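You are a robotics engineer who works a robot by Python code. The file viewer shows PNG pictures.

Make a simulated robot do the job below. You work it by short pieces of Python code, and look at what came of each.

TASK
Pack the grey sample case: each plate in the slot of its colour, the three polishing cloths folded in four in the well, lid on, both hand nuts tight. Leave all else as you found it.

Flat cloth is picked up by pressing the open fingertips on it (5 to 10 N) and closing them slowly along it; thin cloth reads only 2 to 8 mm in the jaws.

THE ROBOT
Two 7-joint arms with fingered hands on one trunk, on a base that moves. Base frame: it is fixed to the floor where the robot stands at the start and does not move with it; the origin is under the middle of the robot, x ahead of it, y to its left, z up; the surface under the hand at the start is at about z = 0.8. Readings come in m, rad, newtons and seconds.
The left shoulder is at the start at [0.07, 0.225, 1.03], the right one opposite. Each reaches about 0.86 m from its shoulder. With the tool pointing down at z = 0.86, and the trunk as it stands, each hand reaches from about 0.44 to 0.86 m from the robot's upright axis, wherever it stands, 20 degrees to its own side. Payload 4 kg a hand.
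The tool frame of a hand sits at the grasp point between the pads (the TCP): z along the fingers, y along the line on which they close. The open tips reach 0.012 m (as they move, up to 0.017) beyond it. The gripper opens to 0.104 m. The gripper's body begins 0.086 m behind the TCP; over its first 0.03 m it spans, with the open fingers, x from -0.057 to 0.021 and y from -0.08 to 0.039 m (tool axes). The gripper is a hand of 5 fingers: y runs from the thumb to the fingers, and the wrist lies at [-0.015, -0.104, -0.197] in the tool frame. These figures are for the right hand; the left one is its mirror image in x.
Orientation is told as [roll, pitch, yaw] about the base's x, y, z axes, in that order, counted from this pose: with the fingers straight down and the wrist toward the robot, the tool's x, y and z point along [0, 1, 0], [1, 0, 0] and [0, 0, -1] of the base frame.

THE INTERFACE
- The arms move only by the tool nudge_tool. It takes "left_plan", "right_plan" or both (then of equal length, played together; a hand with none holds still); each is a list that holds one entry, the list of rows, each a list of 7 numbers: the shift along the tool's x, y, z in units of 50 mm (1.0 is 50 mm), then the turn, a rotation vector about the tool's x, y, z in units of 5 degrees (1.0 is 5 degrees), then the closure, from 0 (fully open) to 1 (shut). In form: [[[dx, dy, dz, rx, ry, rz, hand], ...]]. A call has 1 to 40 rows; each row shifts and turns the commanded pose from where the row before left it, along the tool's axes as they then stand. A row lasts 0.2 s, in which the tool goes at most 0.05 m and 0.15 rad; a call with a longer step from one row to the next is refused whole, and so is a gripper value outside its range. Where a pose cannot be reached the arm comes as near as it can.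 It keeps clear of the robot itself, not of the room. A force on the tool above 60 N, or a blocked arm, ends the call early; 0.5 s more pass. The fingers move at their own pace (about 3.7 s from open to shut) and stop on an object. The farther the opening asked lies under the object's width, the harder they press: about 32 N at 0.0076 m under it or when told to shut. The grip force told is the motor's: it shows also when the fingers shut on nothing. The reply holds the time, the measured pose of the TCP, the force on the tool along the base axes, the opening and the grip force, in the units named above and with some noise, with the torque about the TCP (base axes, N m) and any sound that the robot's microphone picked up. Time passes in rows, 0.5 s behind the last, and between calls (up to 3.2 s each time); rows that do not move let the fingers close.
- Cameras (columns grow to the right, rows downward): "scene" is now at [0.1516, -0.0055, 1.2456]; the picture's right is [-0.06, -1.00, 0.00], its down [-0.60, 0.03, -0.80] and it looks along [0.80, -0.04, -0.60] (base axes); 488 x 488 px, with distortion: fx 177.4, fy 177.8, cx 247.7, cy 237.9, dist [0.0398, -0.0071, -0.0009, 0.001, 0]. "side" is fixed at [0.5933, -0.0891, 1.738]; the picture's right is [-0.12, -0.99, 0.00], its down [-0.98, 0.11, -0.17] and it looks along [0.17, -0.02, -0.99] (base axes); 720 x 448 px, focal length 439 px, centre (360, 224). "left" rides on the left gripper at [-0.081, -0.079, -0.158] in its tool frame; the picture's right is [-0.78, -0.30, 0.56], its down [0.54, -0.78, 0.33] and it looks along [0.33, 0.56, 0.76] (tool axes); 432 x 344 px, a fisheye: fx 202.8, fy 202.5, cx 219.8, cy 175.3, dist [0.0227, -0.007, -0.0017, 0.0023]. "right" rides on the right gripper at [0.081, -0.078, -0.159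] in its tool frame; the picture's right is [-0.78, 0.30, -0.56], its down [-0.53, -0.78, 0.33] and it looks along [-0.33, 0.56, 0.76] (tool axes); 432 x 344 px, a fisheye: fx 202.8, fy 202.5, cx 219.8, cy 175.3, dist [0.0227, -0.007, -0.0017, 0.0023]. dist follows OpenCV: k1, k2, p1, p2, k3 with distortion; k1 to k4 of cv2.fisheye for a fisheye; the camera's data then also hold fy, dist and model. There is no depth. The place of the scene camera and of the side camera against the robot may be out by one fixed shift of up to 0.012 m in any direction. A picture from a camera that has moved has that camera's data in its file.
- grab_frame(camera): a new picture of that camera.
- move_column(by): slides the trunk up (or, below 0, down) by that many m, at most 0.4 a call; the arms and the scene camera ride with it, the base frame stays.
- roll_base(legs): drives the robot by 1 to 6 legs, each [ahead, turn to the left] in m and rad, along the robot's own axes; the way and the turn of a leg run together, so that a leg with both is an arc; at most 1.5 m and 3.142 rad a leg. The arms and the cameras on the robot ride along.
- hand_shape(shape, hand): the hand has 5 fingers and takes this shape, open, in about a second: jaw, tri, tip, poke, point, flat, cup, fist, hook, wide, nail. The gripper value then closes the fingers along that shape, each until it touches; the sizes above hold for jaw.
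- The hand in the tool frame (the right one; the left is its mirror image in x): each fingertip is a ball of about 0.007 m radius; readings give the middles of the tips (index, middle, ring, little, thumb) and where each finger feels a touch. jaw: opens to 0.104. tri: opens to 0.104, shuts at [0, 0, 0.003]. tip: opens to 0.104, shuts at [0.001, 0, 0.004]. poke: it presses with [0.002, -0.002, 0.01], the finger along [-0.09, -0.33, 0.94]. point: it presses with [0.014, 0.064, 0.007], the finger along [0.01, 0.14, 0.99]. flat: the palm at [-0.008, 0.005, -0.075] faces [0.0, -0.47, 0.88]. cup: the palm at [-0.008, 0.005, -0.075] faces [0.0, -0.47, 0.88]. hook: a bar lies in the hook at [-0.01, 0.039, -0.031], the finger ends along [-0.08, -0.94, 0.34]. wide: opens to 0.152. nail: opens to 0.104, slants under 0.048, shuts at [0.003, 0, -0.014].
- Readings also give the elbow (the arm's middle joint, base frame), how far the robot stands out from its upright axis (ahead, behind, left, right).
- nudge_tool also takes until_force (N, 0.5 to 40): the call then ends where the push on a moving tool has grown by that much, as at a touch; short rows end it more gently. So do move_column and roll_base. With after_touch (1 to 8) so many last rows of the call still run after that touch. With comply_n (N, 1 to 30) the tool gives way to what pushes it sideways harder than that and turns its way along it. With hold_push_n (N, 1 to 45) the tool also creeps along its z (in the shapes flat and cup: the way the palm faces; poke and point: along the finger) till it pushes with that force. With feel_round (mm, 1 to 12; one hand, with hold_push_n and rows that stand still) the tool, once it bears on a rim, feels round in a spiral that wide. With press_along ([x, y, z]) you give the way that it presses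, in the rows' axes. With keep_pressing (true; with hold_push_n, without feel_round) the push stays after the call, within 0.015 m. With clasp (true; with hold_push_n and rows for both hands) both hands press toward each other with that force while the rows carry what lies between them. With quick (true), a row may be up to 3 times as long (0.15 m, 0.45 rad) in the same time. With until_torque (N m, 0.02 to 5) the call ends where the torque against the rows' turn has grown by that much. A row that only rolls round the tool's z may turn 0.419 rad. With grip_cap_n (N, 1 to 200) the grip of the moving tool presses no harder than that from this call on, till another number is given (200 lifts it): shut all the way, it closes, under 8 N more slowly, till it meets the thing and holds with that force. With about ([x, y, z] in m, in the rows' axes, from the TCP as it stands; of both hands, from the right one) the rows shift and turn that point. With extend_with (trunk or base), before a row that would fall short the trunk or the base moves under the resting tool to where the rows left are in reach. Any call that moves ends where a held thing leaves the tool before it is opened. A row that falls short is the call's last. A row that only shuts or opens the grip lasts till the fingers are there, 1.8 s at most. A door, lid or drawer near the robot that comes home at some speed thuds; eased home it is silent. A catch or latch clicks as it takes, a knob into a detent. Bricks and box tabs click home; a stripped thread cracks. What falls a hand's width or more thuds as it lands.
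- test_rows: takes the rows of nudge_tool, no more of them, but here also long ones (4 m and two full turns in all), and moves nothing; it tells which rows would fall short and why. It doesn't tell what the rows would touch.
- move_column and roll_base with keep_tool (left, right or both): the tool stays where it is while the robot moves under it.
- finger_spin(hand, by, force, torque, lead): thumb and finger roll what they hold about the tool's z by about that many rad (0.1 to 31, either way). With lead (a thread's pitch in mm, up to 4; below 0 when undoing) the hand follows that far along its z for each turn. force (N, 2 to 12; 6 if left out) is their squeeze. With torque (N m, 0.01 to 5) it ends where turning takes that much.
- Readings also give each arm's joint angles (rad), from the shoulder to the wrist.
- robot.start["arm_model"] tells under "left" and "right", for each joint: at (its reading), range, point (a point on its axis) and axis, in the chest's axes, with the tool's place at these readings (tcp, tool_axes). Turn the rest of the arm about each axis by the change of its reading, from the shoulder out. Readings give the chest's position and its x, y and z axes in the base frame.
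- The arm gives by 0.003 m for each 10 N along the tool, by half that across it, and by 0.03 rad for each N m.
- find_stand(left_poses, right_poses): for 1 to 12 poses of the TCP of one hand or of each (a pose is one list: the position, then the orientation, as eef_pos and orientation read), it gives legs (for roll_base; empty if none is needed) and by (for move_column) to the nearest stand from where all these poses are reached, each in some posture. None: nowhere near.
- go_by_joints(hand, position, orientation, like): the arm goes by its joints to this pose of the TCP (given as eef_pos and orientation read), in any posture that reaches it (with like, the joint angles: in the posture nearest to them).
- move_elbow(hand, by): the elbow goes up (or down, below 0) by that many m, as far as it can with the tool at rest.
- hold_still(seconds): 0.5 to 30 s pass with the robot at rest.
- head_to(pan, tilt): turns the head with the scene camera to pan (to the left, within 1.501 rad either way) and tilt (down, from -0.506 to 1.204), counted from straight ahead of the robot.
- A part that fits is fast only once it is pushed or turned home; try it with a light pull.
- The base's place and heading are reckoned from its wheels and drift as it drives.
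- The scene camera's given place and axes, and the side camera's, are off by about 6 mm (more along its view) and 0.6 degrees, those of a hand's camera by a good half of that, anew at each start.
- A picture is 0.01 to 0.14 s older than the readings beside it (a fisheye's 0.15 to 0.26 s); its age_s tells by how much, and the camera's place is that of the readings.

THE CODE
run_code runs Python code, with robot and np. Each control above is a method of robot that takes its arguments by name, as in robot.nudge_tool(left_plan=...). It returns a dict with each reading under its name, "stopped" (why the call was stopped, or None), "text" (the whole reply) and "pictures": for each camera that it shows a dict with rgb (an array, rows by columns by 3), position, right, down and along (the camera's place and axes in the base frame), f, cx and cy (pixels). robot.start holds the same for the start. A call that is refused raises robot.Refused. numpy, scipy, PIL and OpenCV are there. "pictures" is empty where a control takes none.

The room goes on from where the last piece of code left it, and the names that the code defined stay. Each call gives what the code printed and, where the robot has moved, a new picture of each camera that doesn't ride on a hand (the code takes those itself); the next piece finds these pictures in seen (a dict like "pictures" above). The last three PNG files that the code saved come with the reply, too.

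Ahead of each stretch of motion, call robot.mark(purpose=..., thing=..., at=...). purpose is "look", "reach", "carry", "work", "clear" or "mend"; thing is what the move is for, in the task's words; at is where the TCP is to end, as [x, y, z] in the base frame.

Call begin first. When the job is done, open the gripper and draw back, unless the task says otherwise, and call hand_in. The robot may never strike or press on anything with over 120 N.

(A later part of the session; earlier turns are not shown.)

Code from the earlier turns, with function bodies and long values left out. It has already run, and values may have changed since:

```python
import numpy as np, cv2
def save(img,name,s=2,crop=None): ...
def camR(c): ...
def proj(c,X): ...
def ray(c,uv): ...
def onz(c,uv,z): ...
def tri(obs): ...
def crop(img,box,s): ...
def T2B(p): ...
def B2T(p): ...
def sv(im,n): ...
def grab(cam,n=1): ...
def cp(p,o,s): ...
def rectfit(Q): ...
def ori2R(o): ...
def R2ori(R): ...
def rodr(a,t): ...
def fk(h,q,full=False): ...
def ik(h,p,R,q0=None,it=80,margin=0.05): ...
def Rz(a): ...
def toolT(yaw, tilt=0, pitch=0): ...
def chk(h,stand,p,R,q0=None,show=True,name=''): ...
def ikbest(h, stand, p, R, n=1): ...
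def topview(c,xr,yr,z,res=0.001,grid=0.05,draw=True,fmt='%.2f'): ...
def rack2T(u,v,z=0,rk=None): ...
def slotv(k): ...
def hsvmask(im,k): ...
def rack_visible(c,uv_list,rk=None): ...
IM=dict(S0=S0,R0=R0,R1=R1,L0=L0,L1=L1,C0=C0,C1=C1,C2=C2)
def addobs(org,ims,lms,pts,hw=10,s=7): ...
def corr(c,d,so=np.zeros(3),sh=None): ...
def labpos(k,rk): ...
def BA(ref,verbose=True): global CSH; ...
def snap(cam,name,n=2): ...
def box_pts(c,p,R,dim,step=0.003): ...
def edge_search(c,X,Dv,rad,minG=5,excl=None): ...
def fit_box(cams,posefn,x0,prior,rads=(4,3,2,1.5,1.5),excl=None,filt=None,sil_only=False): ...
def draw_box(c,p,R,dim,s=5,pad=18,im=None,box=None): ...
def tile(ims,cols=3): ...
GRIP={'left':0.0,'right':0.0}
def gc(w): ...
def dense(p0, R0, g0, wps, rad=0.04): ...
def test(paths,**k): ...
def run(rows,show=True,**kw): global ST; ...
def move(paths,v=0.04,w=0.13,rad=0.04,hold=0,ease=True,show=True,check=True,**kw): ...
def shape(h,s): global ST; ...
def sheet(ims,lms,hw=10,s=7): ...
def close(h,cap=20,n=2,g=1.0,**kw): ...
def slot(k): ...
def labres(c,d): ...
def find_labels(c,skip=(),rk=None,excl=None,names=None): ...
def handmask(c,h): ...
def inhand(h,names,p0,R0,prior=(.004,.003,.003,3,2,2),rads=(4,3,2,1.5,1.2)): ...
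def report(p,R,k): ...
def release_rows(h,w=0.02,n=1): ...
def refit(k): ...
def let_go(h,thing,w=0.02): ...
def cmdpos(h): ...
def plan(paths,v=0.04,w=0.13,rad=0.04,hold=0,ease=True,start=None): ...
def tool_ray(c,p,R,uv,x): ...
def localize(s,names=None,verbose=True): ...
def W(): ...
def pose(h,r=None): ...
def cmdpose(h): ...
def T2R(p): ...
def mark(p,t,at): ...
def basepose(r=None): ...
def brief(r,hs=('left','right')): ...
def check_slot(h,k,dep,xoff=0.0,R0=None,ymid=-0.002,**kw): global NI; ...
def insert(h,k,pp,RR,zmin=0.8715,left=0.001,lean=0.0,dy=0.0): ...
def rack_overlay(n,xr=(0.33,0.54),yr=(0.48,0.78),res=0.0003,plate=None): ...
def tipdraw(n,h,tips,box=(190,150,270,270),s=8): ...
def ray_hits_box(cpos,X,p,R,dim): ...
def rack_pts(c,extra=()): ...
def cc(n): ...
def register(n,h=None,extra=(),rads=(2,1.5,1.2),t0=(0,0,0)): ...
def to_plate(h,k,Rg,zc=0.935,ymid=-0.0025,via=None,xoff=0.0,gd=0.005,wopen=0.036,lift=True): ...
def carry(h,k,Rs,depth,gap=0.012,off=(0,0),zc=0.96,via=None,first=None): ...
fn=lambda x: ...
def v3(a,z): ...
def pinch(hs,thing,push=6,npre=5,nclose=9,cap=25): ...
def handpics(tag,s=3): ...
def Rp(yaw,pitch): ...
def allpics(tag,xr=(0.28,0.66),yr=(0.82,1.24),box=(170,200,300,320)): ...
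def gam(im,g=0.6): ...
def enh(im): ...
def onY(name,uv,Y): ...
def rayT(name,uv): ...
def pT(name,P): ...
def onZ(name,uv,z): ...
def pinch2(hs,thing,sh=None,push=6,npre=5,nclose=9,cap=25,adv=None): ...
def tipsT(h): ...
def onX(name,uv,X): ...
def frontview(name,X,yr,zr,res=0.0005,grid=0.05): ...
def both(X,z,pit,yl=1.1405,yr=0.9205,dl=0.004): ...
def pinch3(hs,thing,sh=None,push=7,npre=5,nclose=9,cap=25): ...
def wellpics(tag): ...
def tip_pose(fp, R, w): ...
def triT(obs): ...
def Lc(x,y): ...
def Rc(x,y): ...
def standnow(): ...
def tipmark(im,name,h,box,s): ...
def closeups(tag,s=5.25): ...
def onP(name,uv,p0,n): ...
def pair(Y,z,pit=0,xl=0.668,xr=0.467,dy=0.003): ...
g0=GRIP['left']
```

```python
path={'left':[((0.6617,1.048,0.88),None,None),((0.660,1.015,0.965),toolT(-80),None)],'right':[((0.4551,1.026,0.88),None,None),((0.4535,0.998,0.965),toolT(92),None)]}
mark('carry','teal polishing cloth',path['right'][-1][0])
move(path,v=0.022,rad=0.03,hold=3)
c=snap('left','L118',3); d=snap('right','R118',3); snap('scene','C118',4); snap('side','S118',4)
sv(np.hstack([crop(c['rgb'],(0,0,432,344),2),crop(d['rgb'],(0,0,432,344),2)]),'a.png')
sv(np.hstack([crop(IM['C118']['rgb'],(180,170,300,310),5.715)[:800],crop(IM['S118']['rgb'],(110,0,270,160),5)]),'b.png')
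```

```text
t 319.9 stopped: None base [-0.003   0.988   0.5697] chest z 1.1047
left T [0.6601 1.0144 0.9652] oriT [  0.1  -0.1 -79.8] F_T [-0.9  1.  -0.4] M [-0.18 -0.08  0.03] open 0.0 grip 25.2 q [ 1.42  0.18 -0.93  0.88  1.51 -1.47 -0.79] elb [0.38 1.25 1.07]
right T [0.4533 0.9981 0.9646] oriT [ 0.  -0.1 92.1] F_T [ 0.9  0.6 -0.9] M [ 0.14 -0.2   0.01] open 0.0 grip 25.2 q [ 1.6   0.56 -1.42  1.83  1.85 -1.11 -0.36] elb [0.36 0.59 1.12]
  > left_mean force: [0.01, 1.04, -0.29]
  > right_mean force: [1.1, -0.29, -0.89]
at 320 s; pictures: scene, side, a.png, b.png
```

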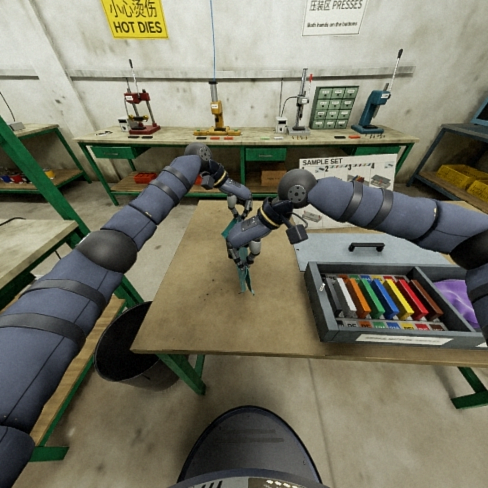

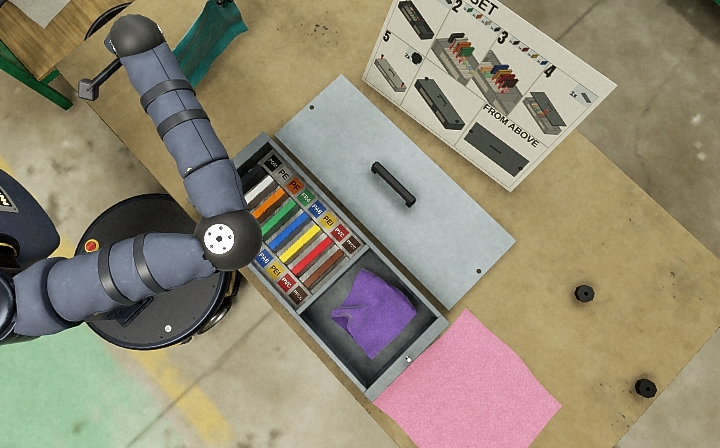

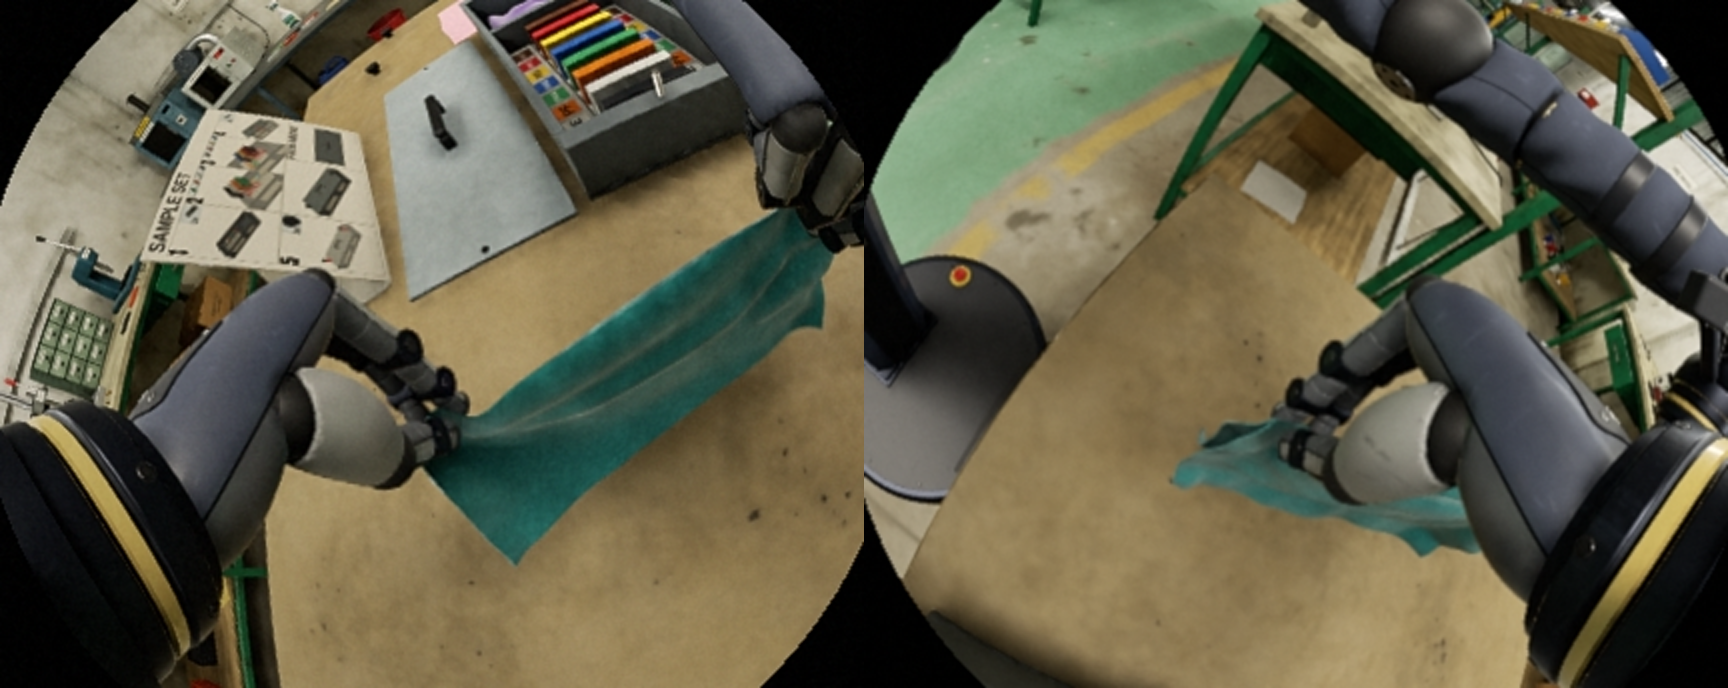

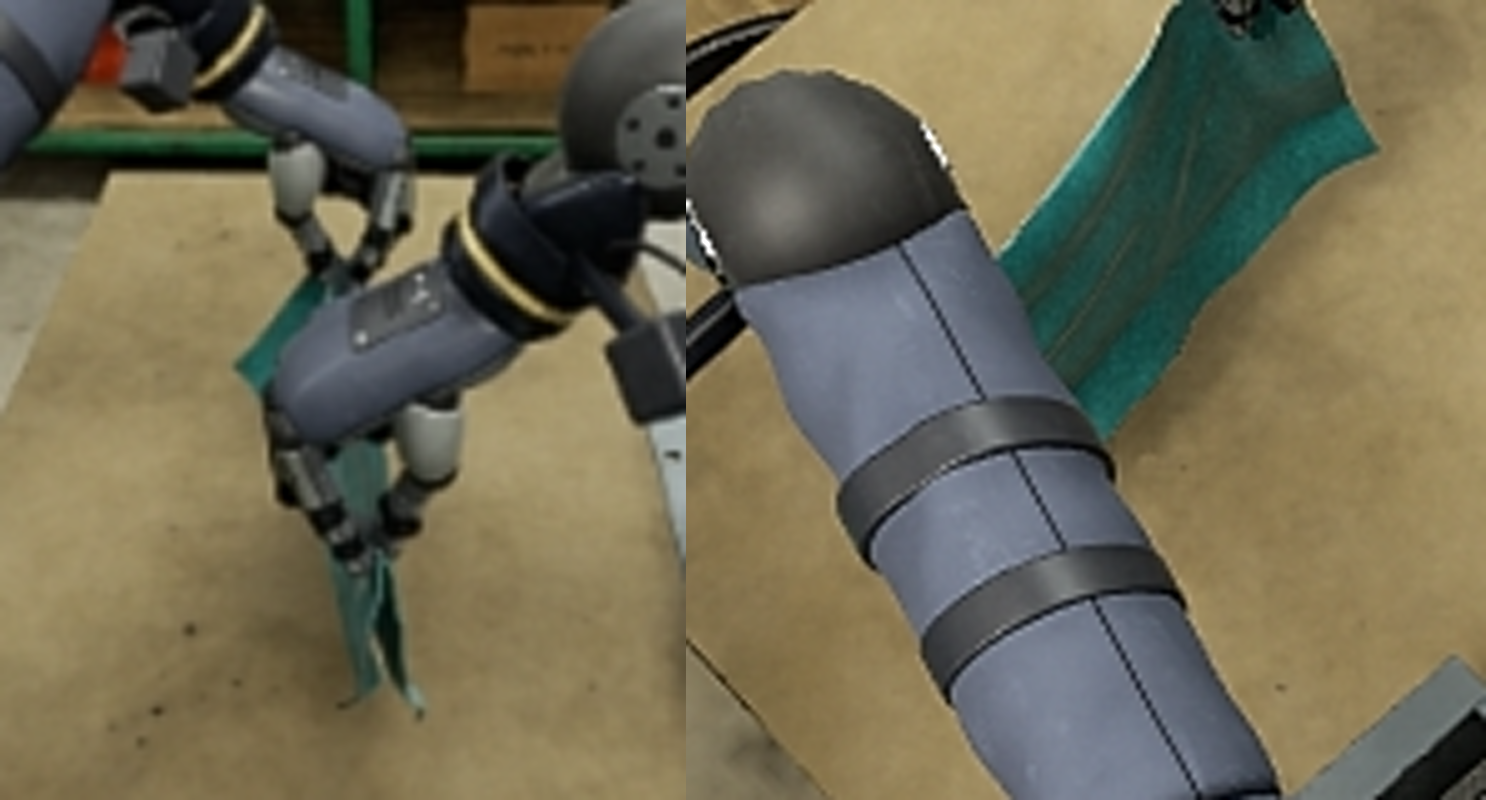

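```python
def pair(Y,z,lean=0,xl=0.652,xr=0.4445): return ((xl,Y+0.004,z),toolT(-82,0,lean),None),((xr,Y-0.004,z),toolT(90,0,-lean),None)
W_=[pair(1.15,0.958),pair(1.12,0.925,3),pair(1.03,0.84,16),pair(1.0,0.826,20)]
path={'left':[w[0] for w in W_],'right':[w[1] for w in W_]}
mark('carry','teal polishing cloth',path['right'][-1][0])
move(path,v=0.022,rad=0.015,hold=2)
allpics('119',(0.38,0.78),(0.88,1.28))
```

```text
t 324.5 stopped: None base [-0.003   0.988   0.5697] chest z 1.1038
left T [0.6521 1.0042 0.8262] oriT [  0.1  20.  -81.9] F_T [-1.2  0.8  0.8] M [ 0.02 -0.2   0.12] open 0.0 grip 24.8 q [ 1.35 -0.02 -1.15  0.64  1.32 -1.43 -0.86] elb [0.38 1.18 1.04]
right T [0.4443 0.9954 0.8257] oriT [  0.1 -19.7  89.8] F_T [ 2.4  1.6 -0.5] M [-0.05  0.16  0.2 ] open 0.0 grip 25.0 q [ 1.15  0.74 -1.44  1.88  1.83 -0.66 -0.74] elb [0.3  0.55 1.  ]
  > left_mean force: [-0.11, 1.29, 0.71]
  > right_mean force: [3.22, -1.2, -0.28]
at 324 s; pictures: scene, side, a.png, b.png
```

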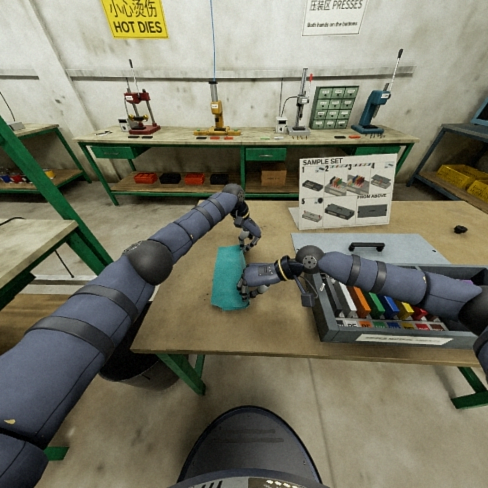

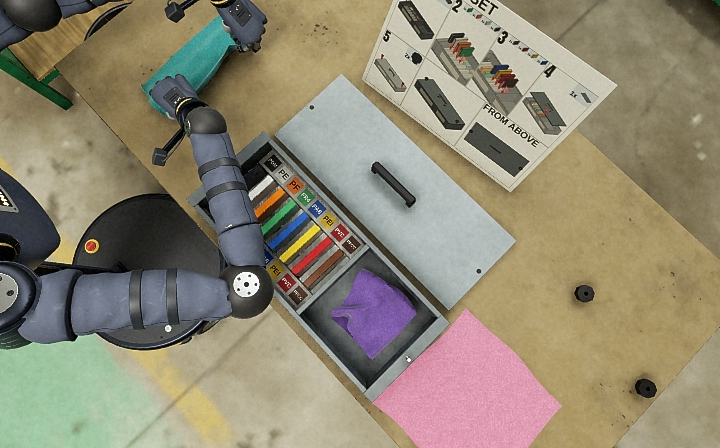

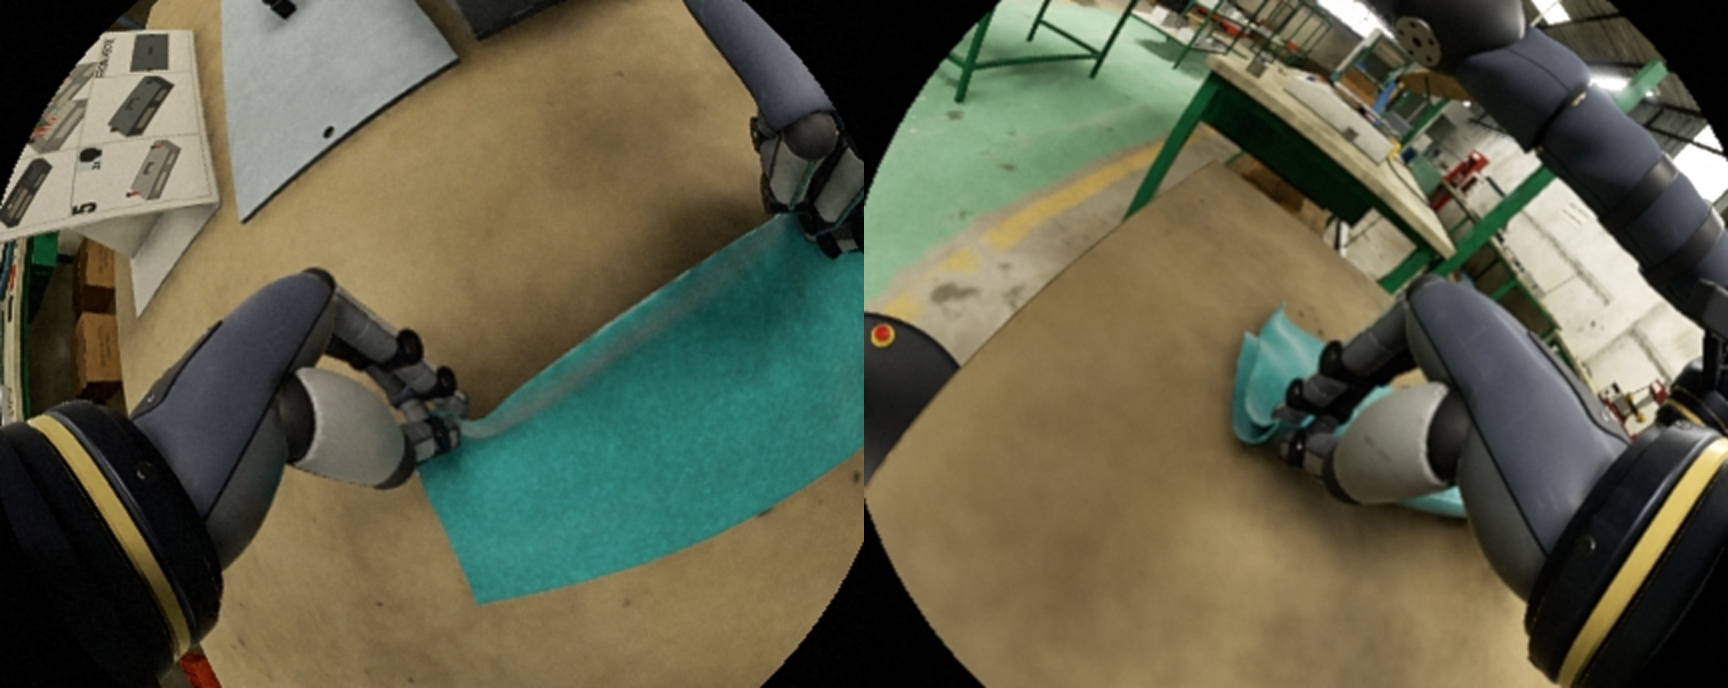

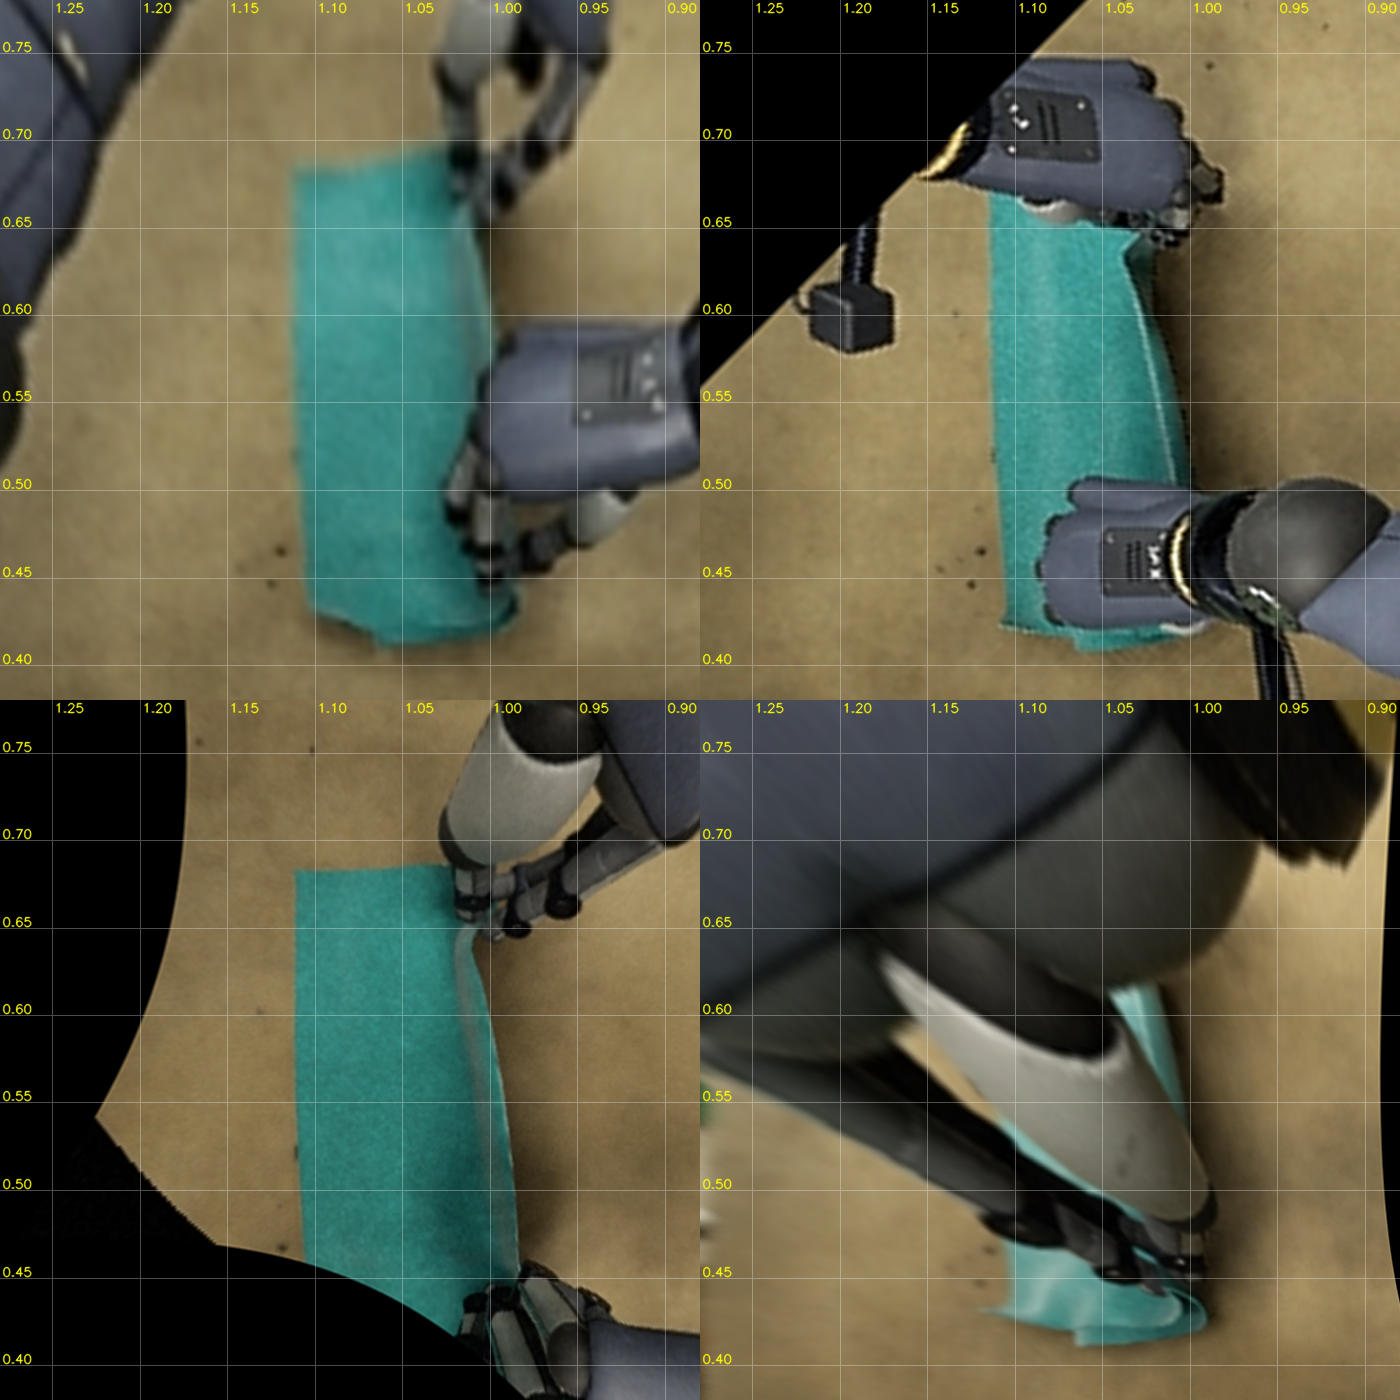

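```python
snap('right','R119',8); snap('scene','C119',8); snap('side','S119',6)
sv(np.hstack([gam(crop(IM['R119']['rgb'],(165,140,245,230),9),0.8),gam(crop(IM['C119']['rgb'],(205,280,260,320),810/40),0.8)[:810]]),'a.png')
```

```text
at 324 s; pictures: a.png
```

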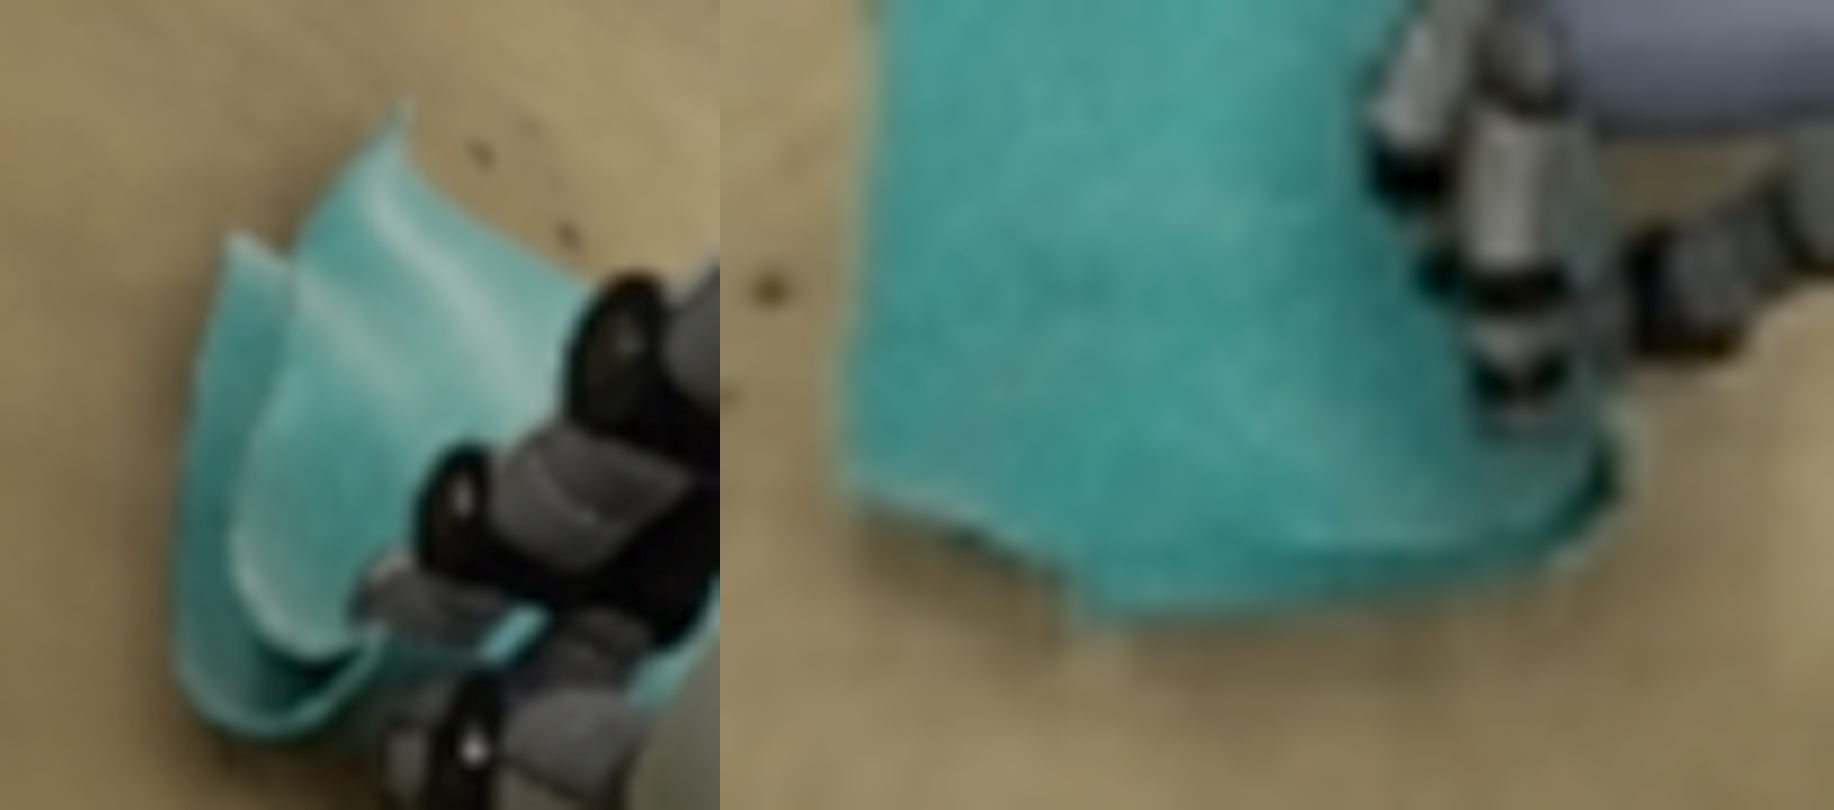

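```python
W_=[pair(1.06,0.90,8),pair(1.12,0.965,0),pair(1.20,0.965,0)]
path={'left':[w[0] for w in W_],'right':[w[1] for w in W_]}
mark('mend','teal polishing cloth',path['right'][-1][0])
move(path,v=0.025,rad=0.03,hold=3)
c=snap('left','L120',3); d=snap('right','R120',3); snap('scene','C120',6); snap('side','S120',4)
sv(np.hstack([crop(c['rgb'],(0,0,432,344),2),crop(d['rgb'],(0,0,432,344),2)]),'a.png')
sv(np.hstack([gam(crop(IM['C120']['rgb'],(140,190,240,310),6.667)[:800],0.8),crop(IM['S120']['rgb'],(70,0,230,160),5)]),'b.png')
```

```text
t 327.7 stopped: None base [-0.003   0.988   0.5697] chest z 1.1037
left T [0.6521 1.2044 0.9645] oriT [  0.1   0.  -81.9] F_T [-1.1 -0.4 -0.8] M [-0.1  -0.23  0.26] open 0.0 grip 25.7 q [ 1.38  0.5  -0.85  0.9   1.62 -1.65 -1.06] elb [0.35 1.35 1.06]
right T [0.4442 1.1962 0.9642] oriT [ 0.1  0.1 89.8] F_T [0.5 1.1 0.8] M [-0.24 -0.29  0.04] open 0.0 grip 24.6 q [ 1.66 -0.01 -1.5   1.43  1.73 -1.02 -0.14] elb [0.39 0.78 1.13]
  > left_mean force: [-0.94, 0.91, -0.88]
  > right_mean force: [1.38, 0.29, 0.78]
at 328 s; pictures: scene, side, a.png, b.png
```

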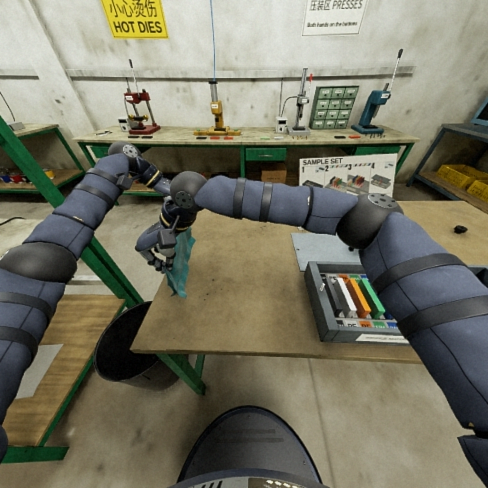

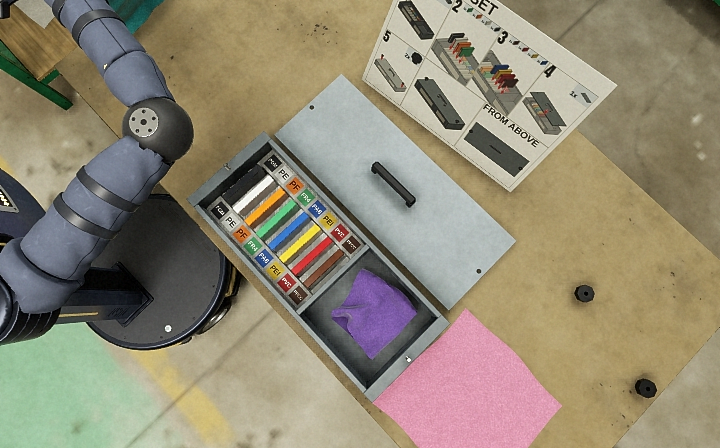

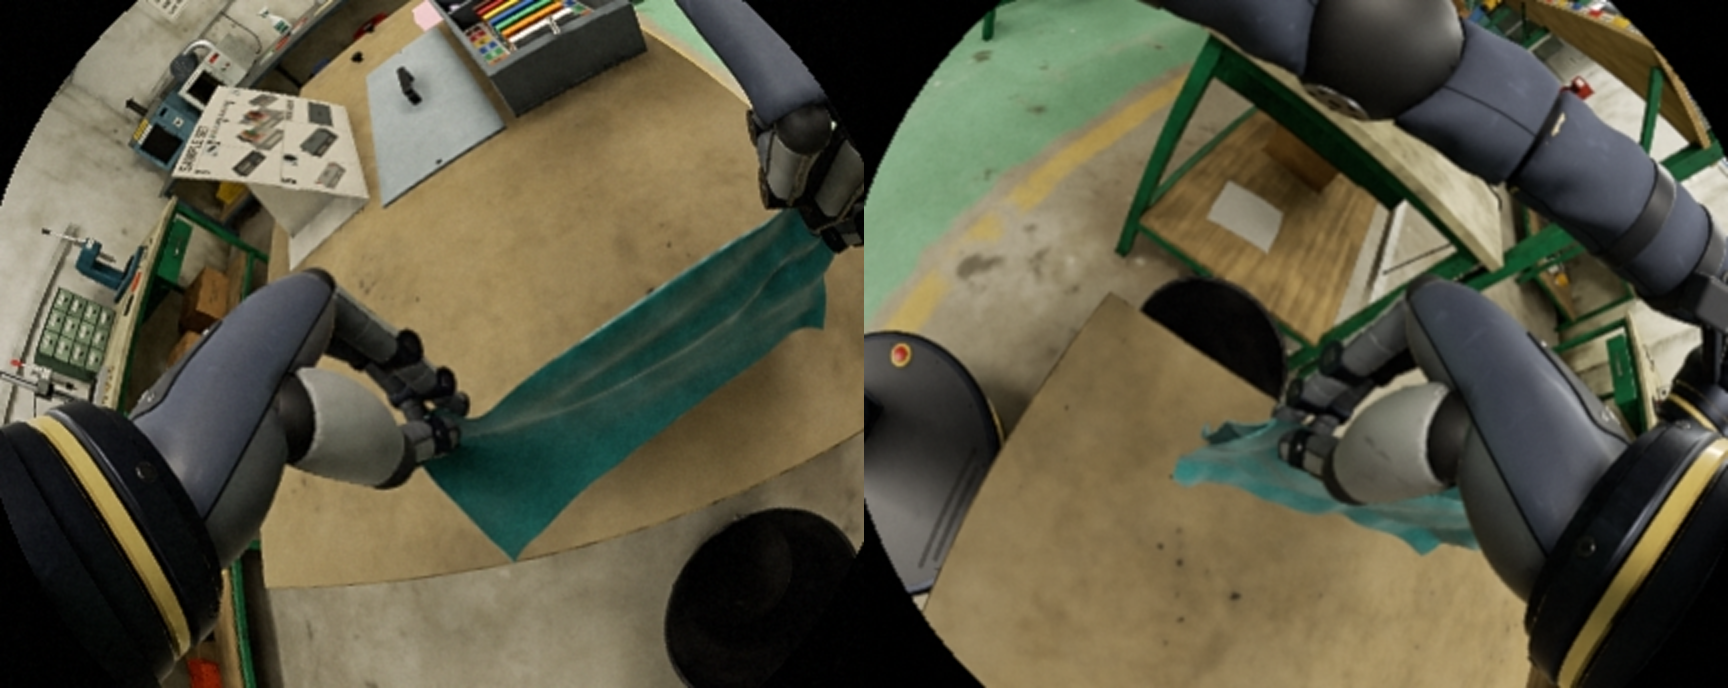

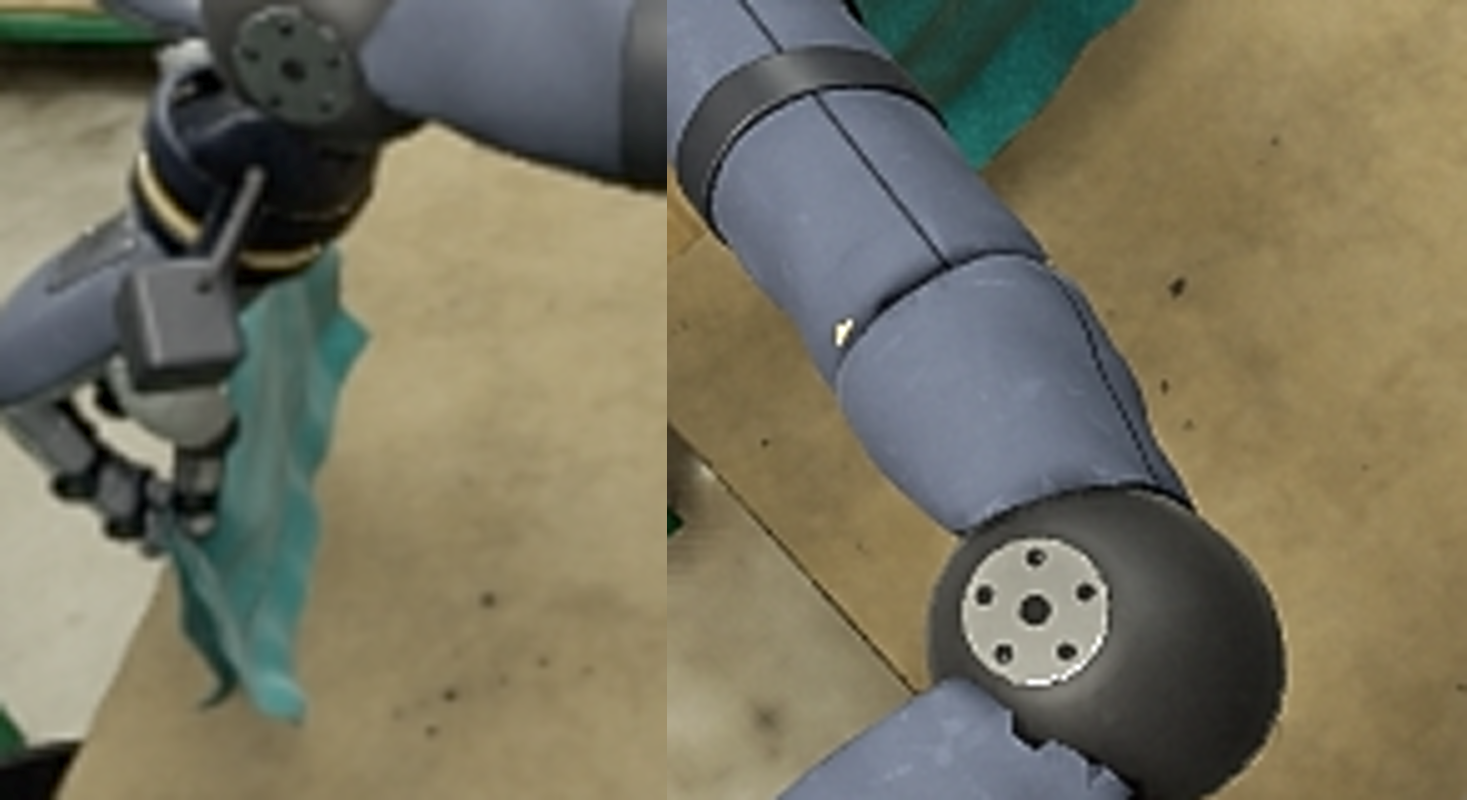

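```python
print('near',triT([('C120',(184.7,298.0)),('R120',(154.5,238.5))]))
print('near2',triT([('C120',(183.0,297.0)),('R120',(160,243))]))
print('far',triT([('C120',(195.2,241)),('R120',(280.5,277.5))]))
print('far118',triT([('S118',(110+(1380-686)/5,150/5)),('R118',(280.5,277.5))]))
print('B',triT([('C120',(170,296.5)),('R120',(172,212)),('L120',(411,164))]))
```

```text
near (array([0.424 , 1.1707, 0.8545]), [0.0006, 0.0006])
near2 (array([0.4309, 1.173 , 0.8529]), [0.0043, 0.0043])
far (array([0.6587, 1.1925, 0.8636]), [0.002, 0.002])
far118 (array([0.681 , 1.0058, 0.854 ]), [0.0019, 0.0019])
B (array([0.4302, 1.2158, 0.8534]), [0.0015, 0.0011, 0.0008])
at 328 s; pictures: none, as the robot has not moved
```

```python
W_=[pair(1.198,0.924,0),pair(1.09,0.893,4)]
path={'left':[w[0] for w in W_],'right':[w[1] for w in W_]}
mark('mend','teal polishing cloth',path['right'][-1][0])
move(path,v=0.022,rad=0.008,hold=2)
snap('right','R121',4); snap('scene','C121',6); snap('side','S121',4)
sv(np.hstack([gam(crop(IM['R121']['rgb'],(120,150,320,300),5.334)[:800],0.8),gam(crop(IM['C121']['rgb'],(175,225,255,315),8.89)[:800],0.8)]),'a.png')
sv(crop(IM['S121']['rgb'],(100,0,260,130),6),'b.png')
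```

```text
t 330.6 stopped: None base [-0.003   0.988   0.5697] chest z 1.1047
left T [0.652  1.0937 0.8931] oriT [ -0.1   4.  -81.9] F_T [0.2 0.1 2. ] M [0.02 0.02 0.03] open 0.0 grip 24.5 q [ 1.3   0.33 -0.96  0.96  1.51 -1.48 -0.92] elb [0.37 1.3  1.03]
right T [0.4446 1.0861 0.8921] oriT [-0.1 -3.9 90.3] F_T [ 1.2  2.7 -0.4] M [-0.21 -0.04  0.13] open 0.0 grip 25.0 q [ 1.51  0.37 -1.57  1.77  1.65 -0.86 -0.22] elb [0.38 0.65 1.09]
  > left_mean force: [0.24, -0.39, 1.83]
  > right_mean force: [3.0, 0.88, -0.46]
at 331 s; pictures: scene, side, a.png, b.png
```

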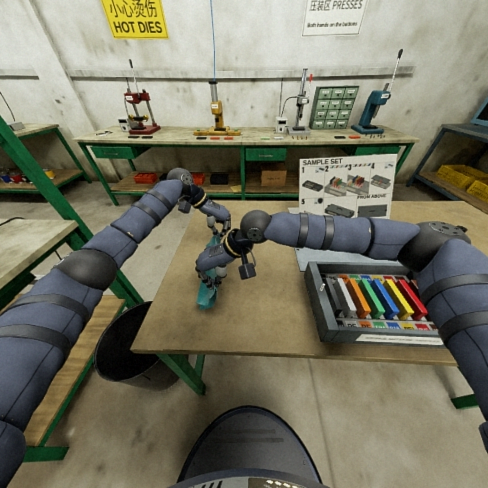

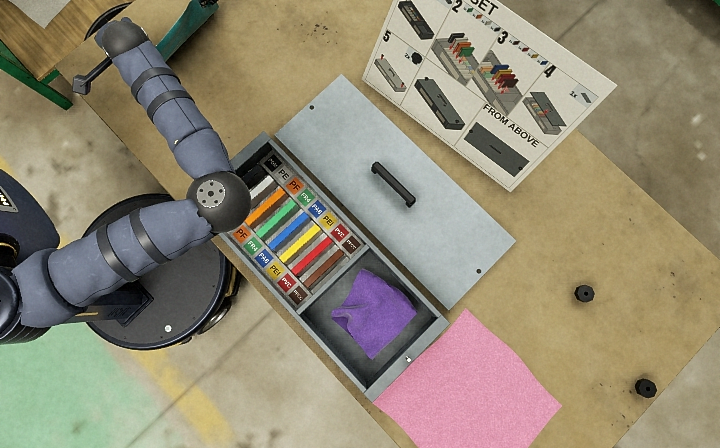

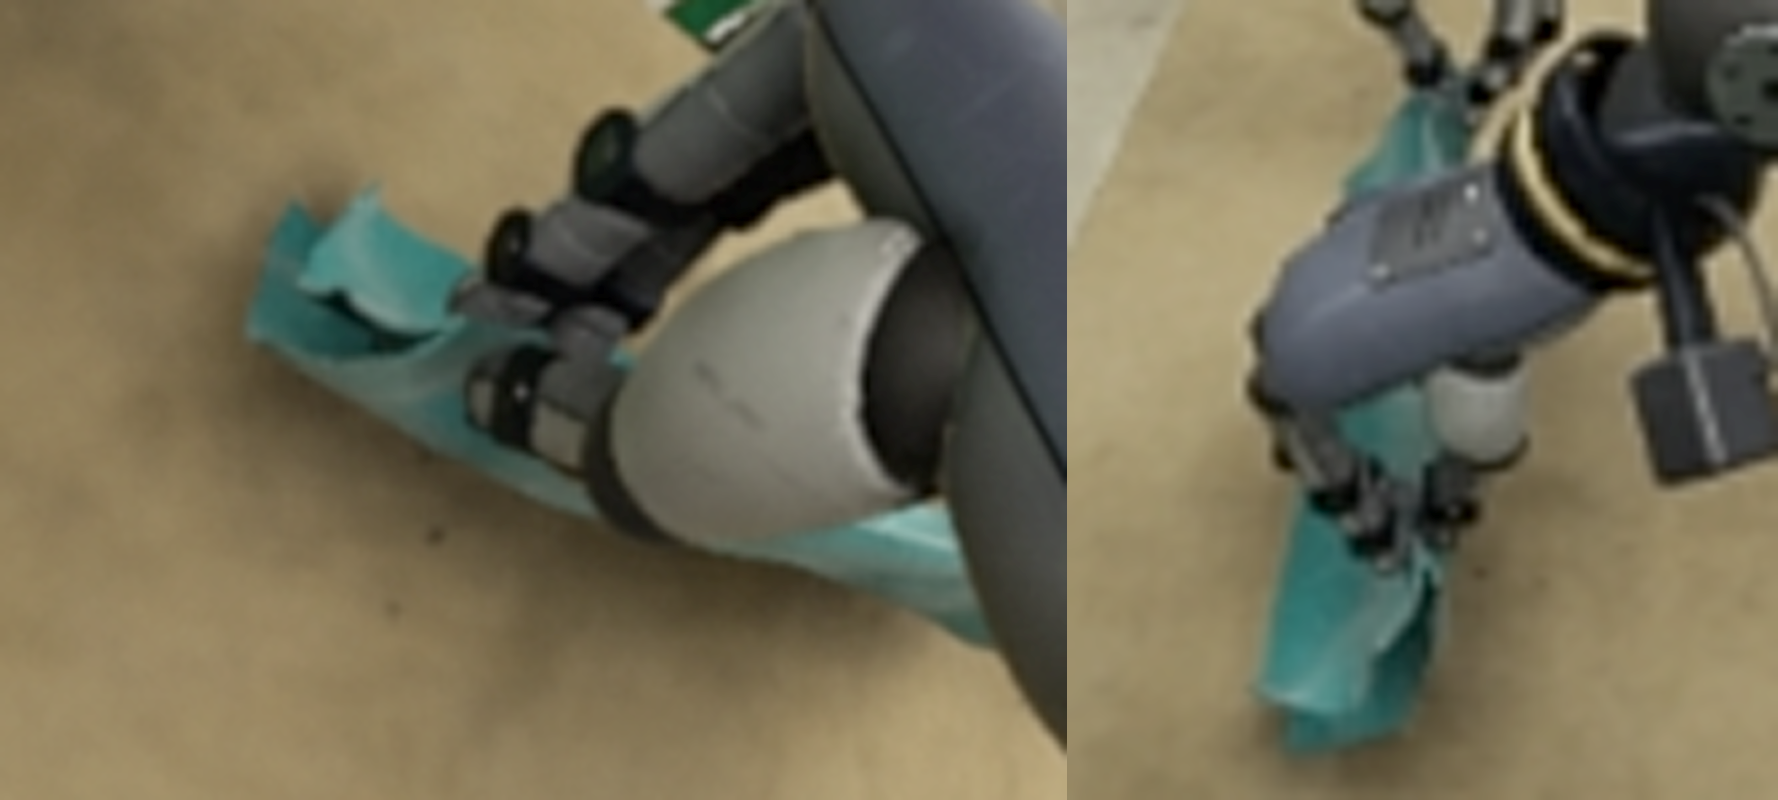

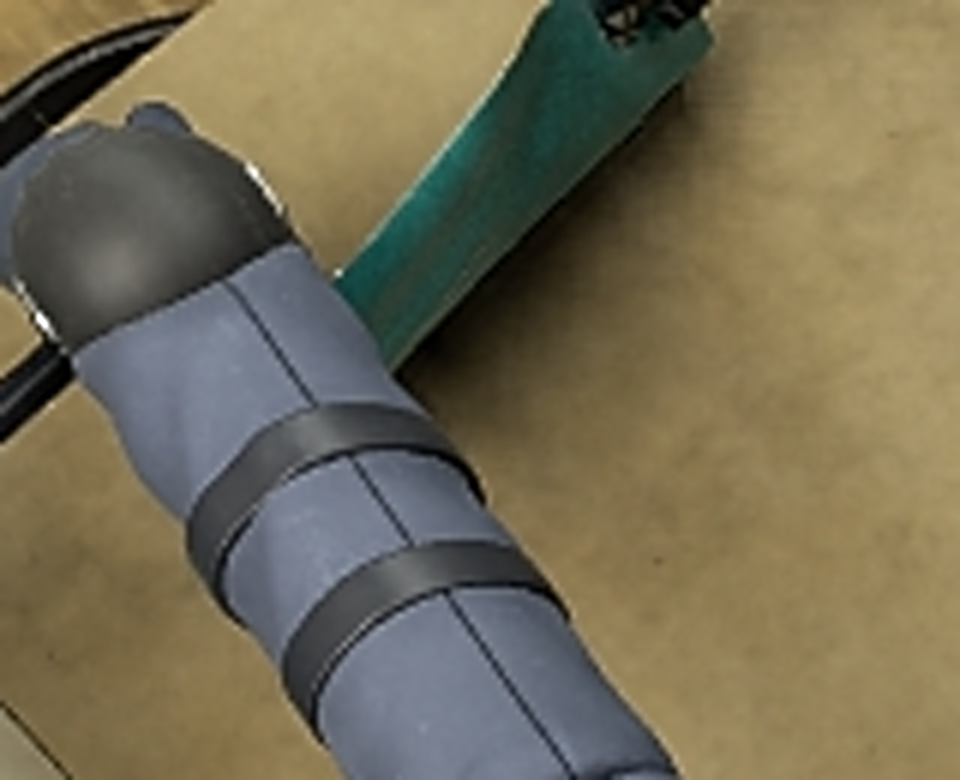

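```python
W_=[pair(1.025,0.842,16),pair(0.995,0.826,20)]
path={'left':[w[0] for w in W_],'right':[w[1] for w in W_]}
mark('carry','teal polishing cloth',path['right'][-1][0])
move(path,v=0.02,rad=0.015,hold=2)
allpics('122',(0.38,0.78),(0.88,1.28))
```

```text
t 332.6 stopped: None base [-0.003   0.988   0.5697] chest z 1.1049
left T [0.6523 0.9995 0.8262] oriT [  0.1  19.9 -81.8] F_T [-0.7 -0.1  0.8] M [-0.05 -0.18  0.09] open 0.0 grip 24.9 q [ 1.36 -0.03 -1.2   0.62  1.36 -1.41 -0.86] elb [0.38 1.18 1.04]
right T [0.4444 0.9901 0.8251] oriT [ -0.  -20.1  90. ] F_T [2.6 2.7 0.2] M [-0.28  0.08  0.46] open 0.0 grip 25.3 q [ 1.16  0.75 -1.46  1.88  1.87 -0.65 -0.78] elb [0.3  0.54 1.  ]
  > left_mean force: [-0.51, 0.55, 0.56]
  > right_mean force: [3.45, -0.42, 0.12]
at 333 s; pictures: scene, side, a.png, b.png
```

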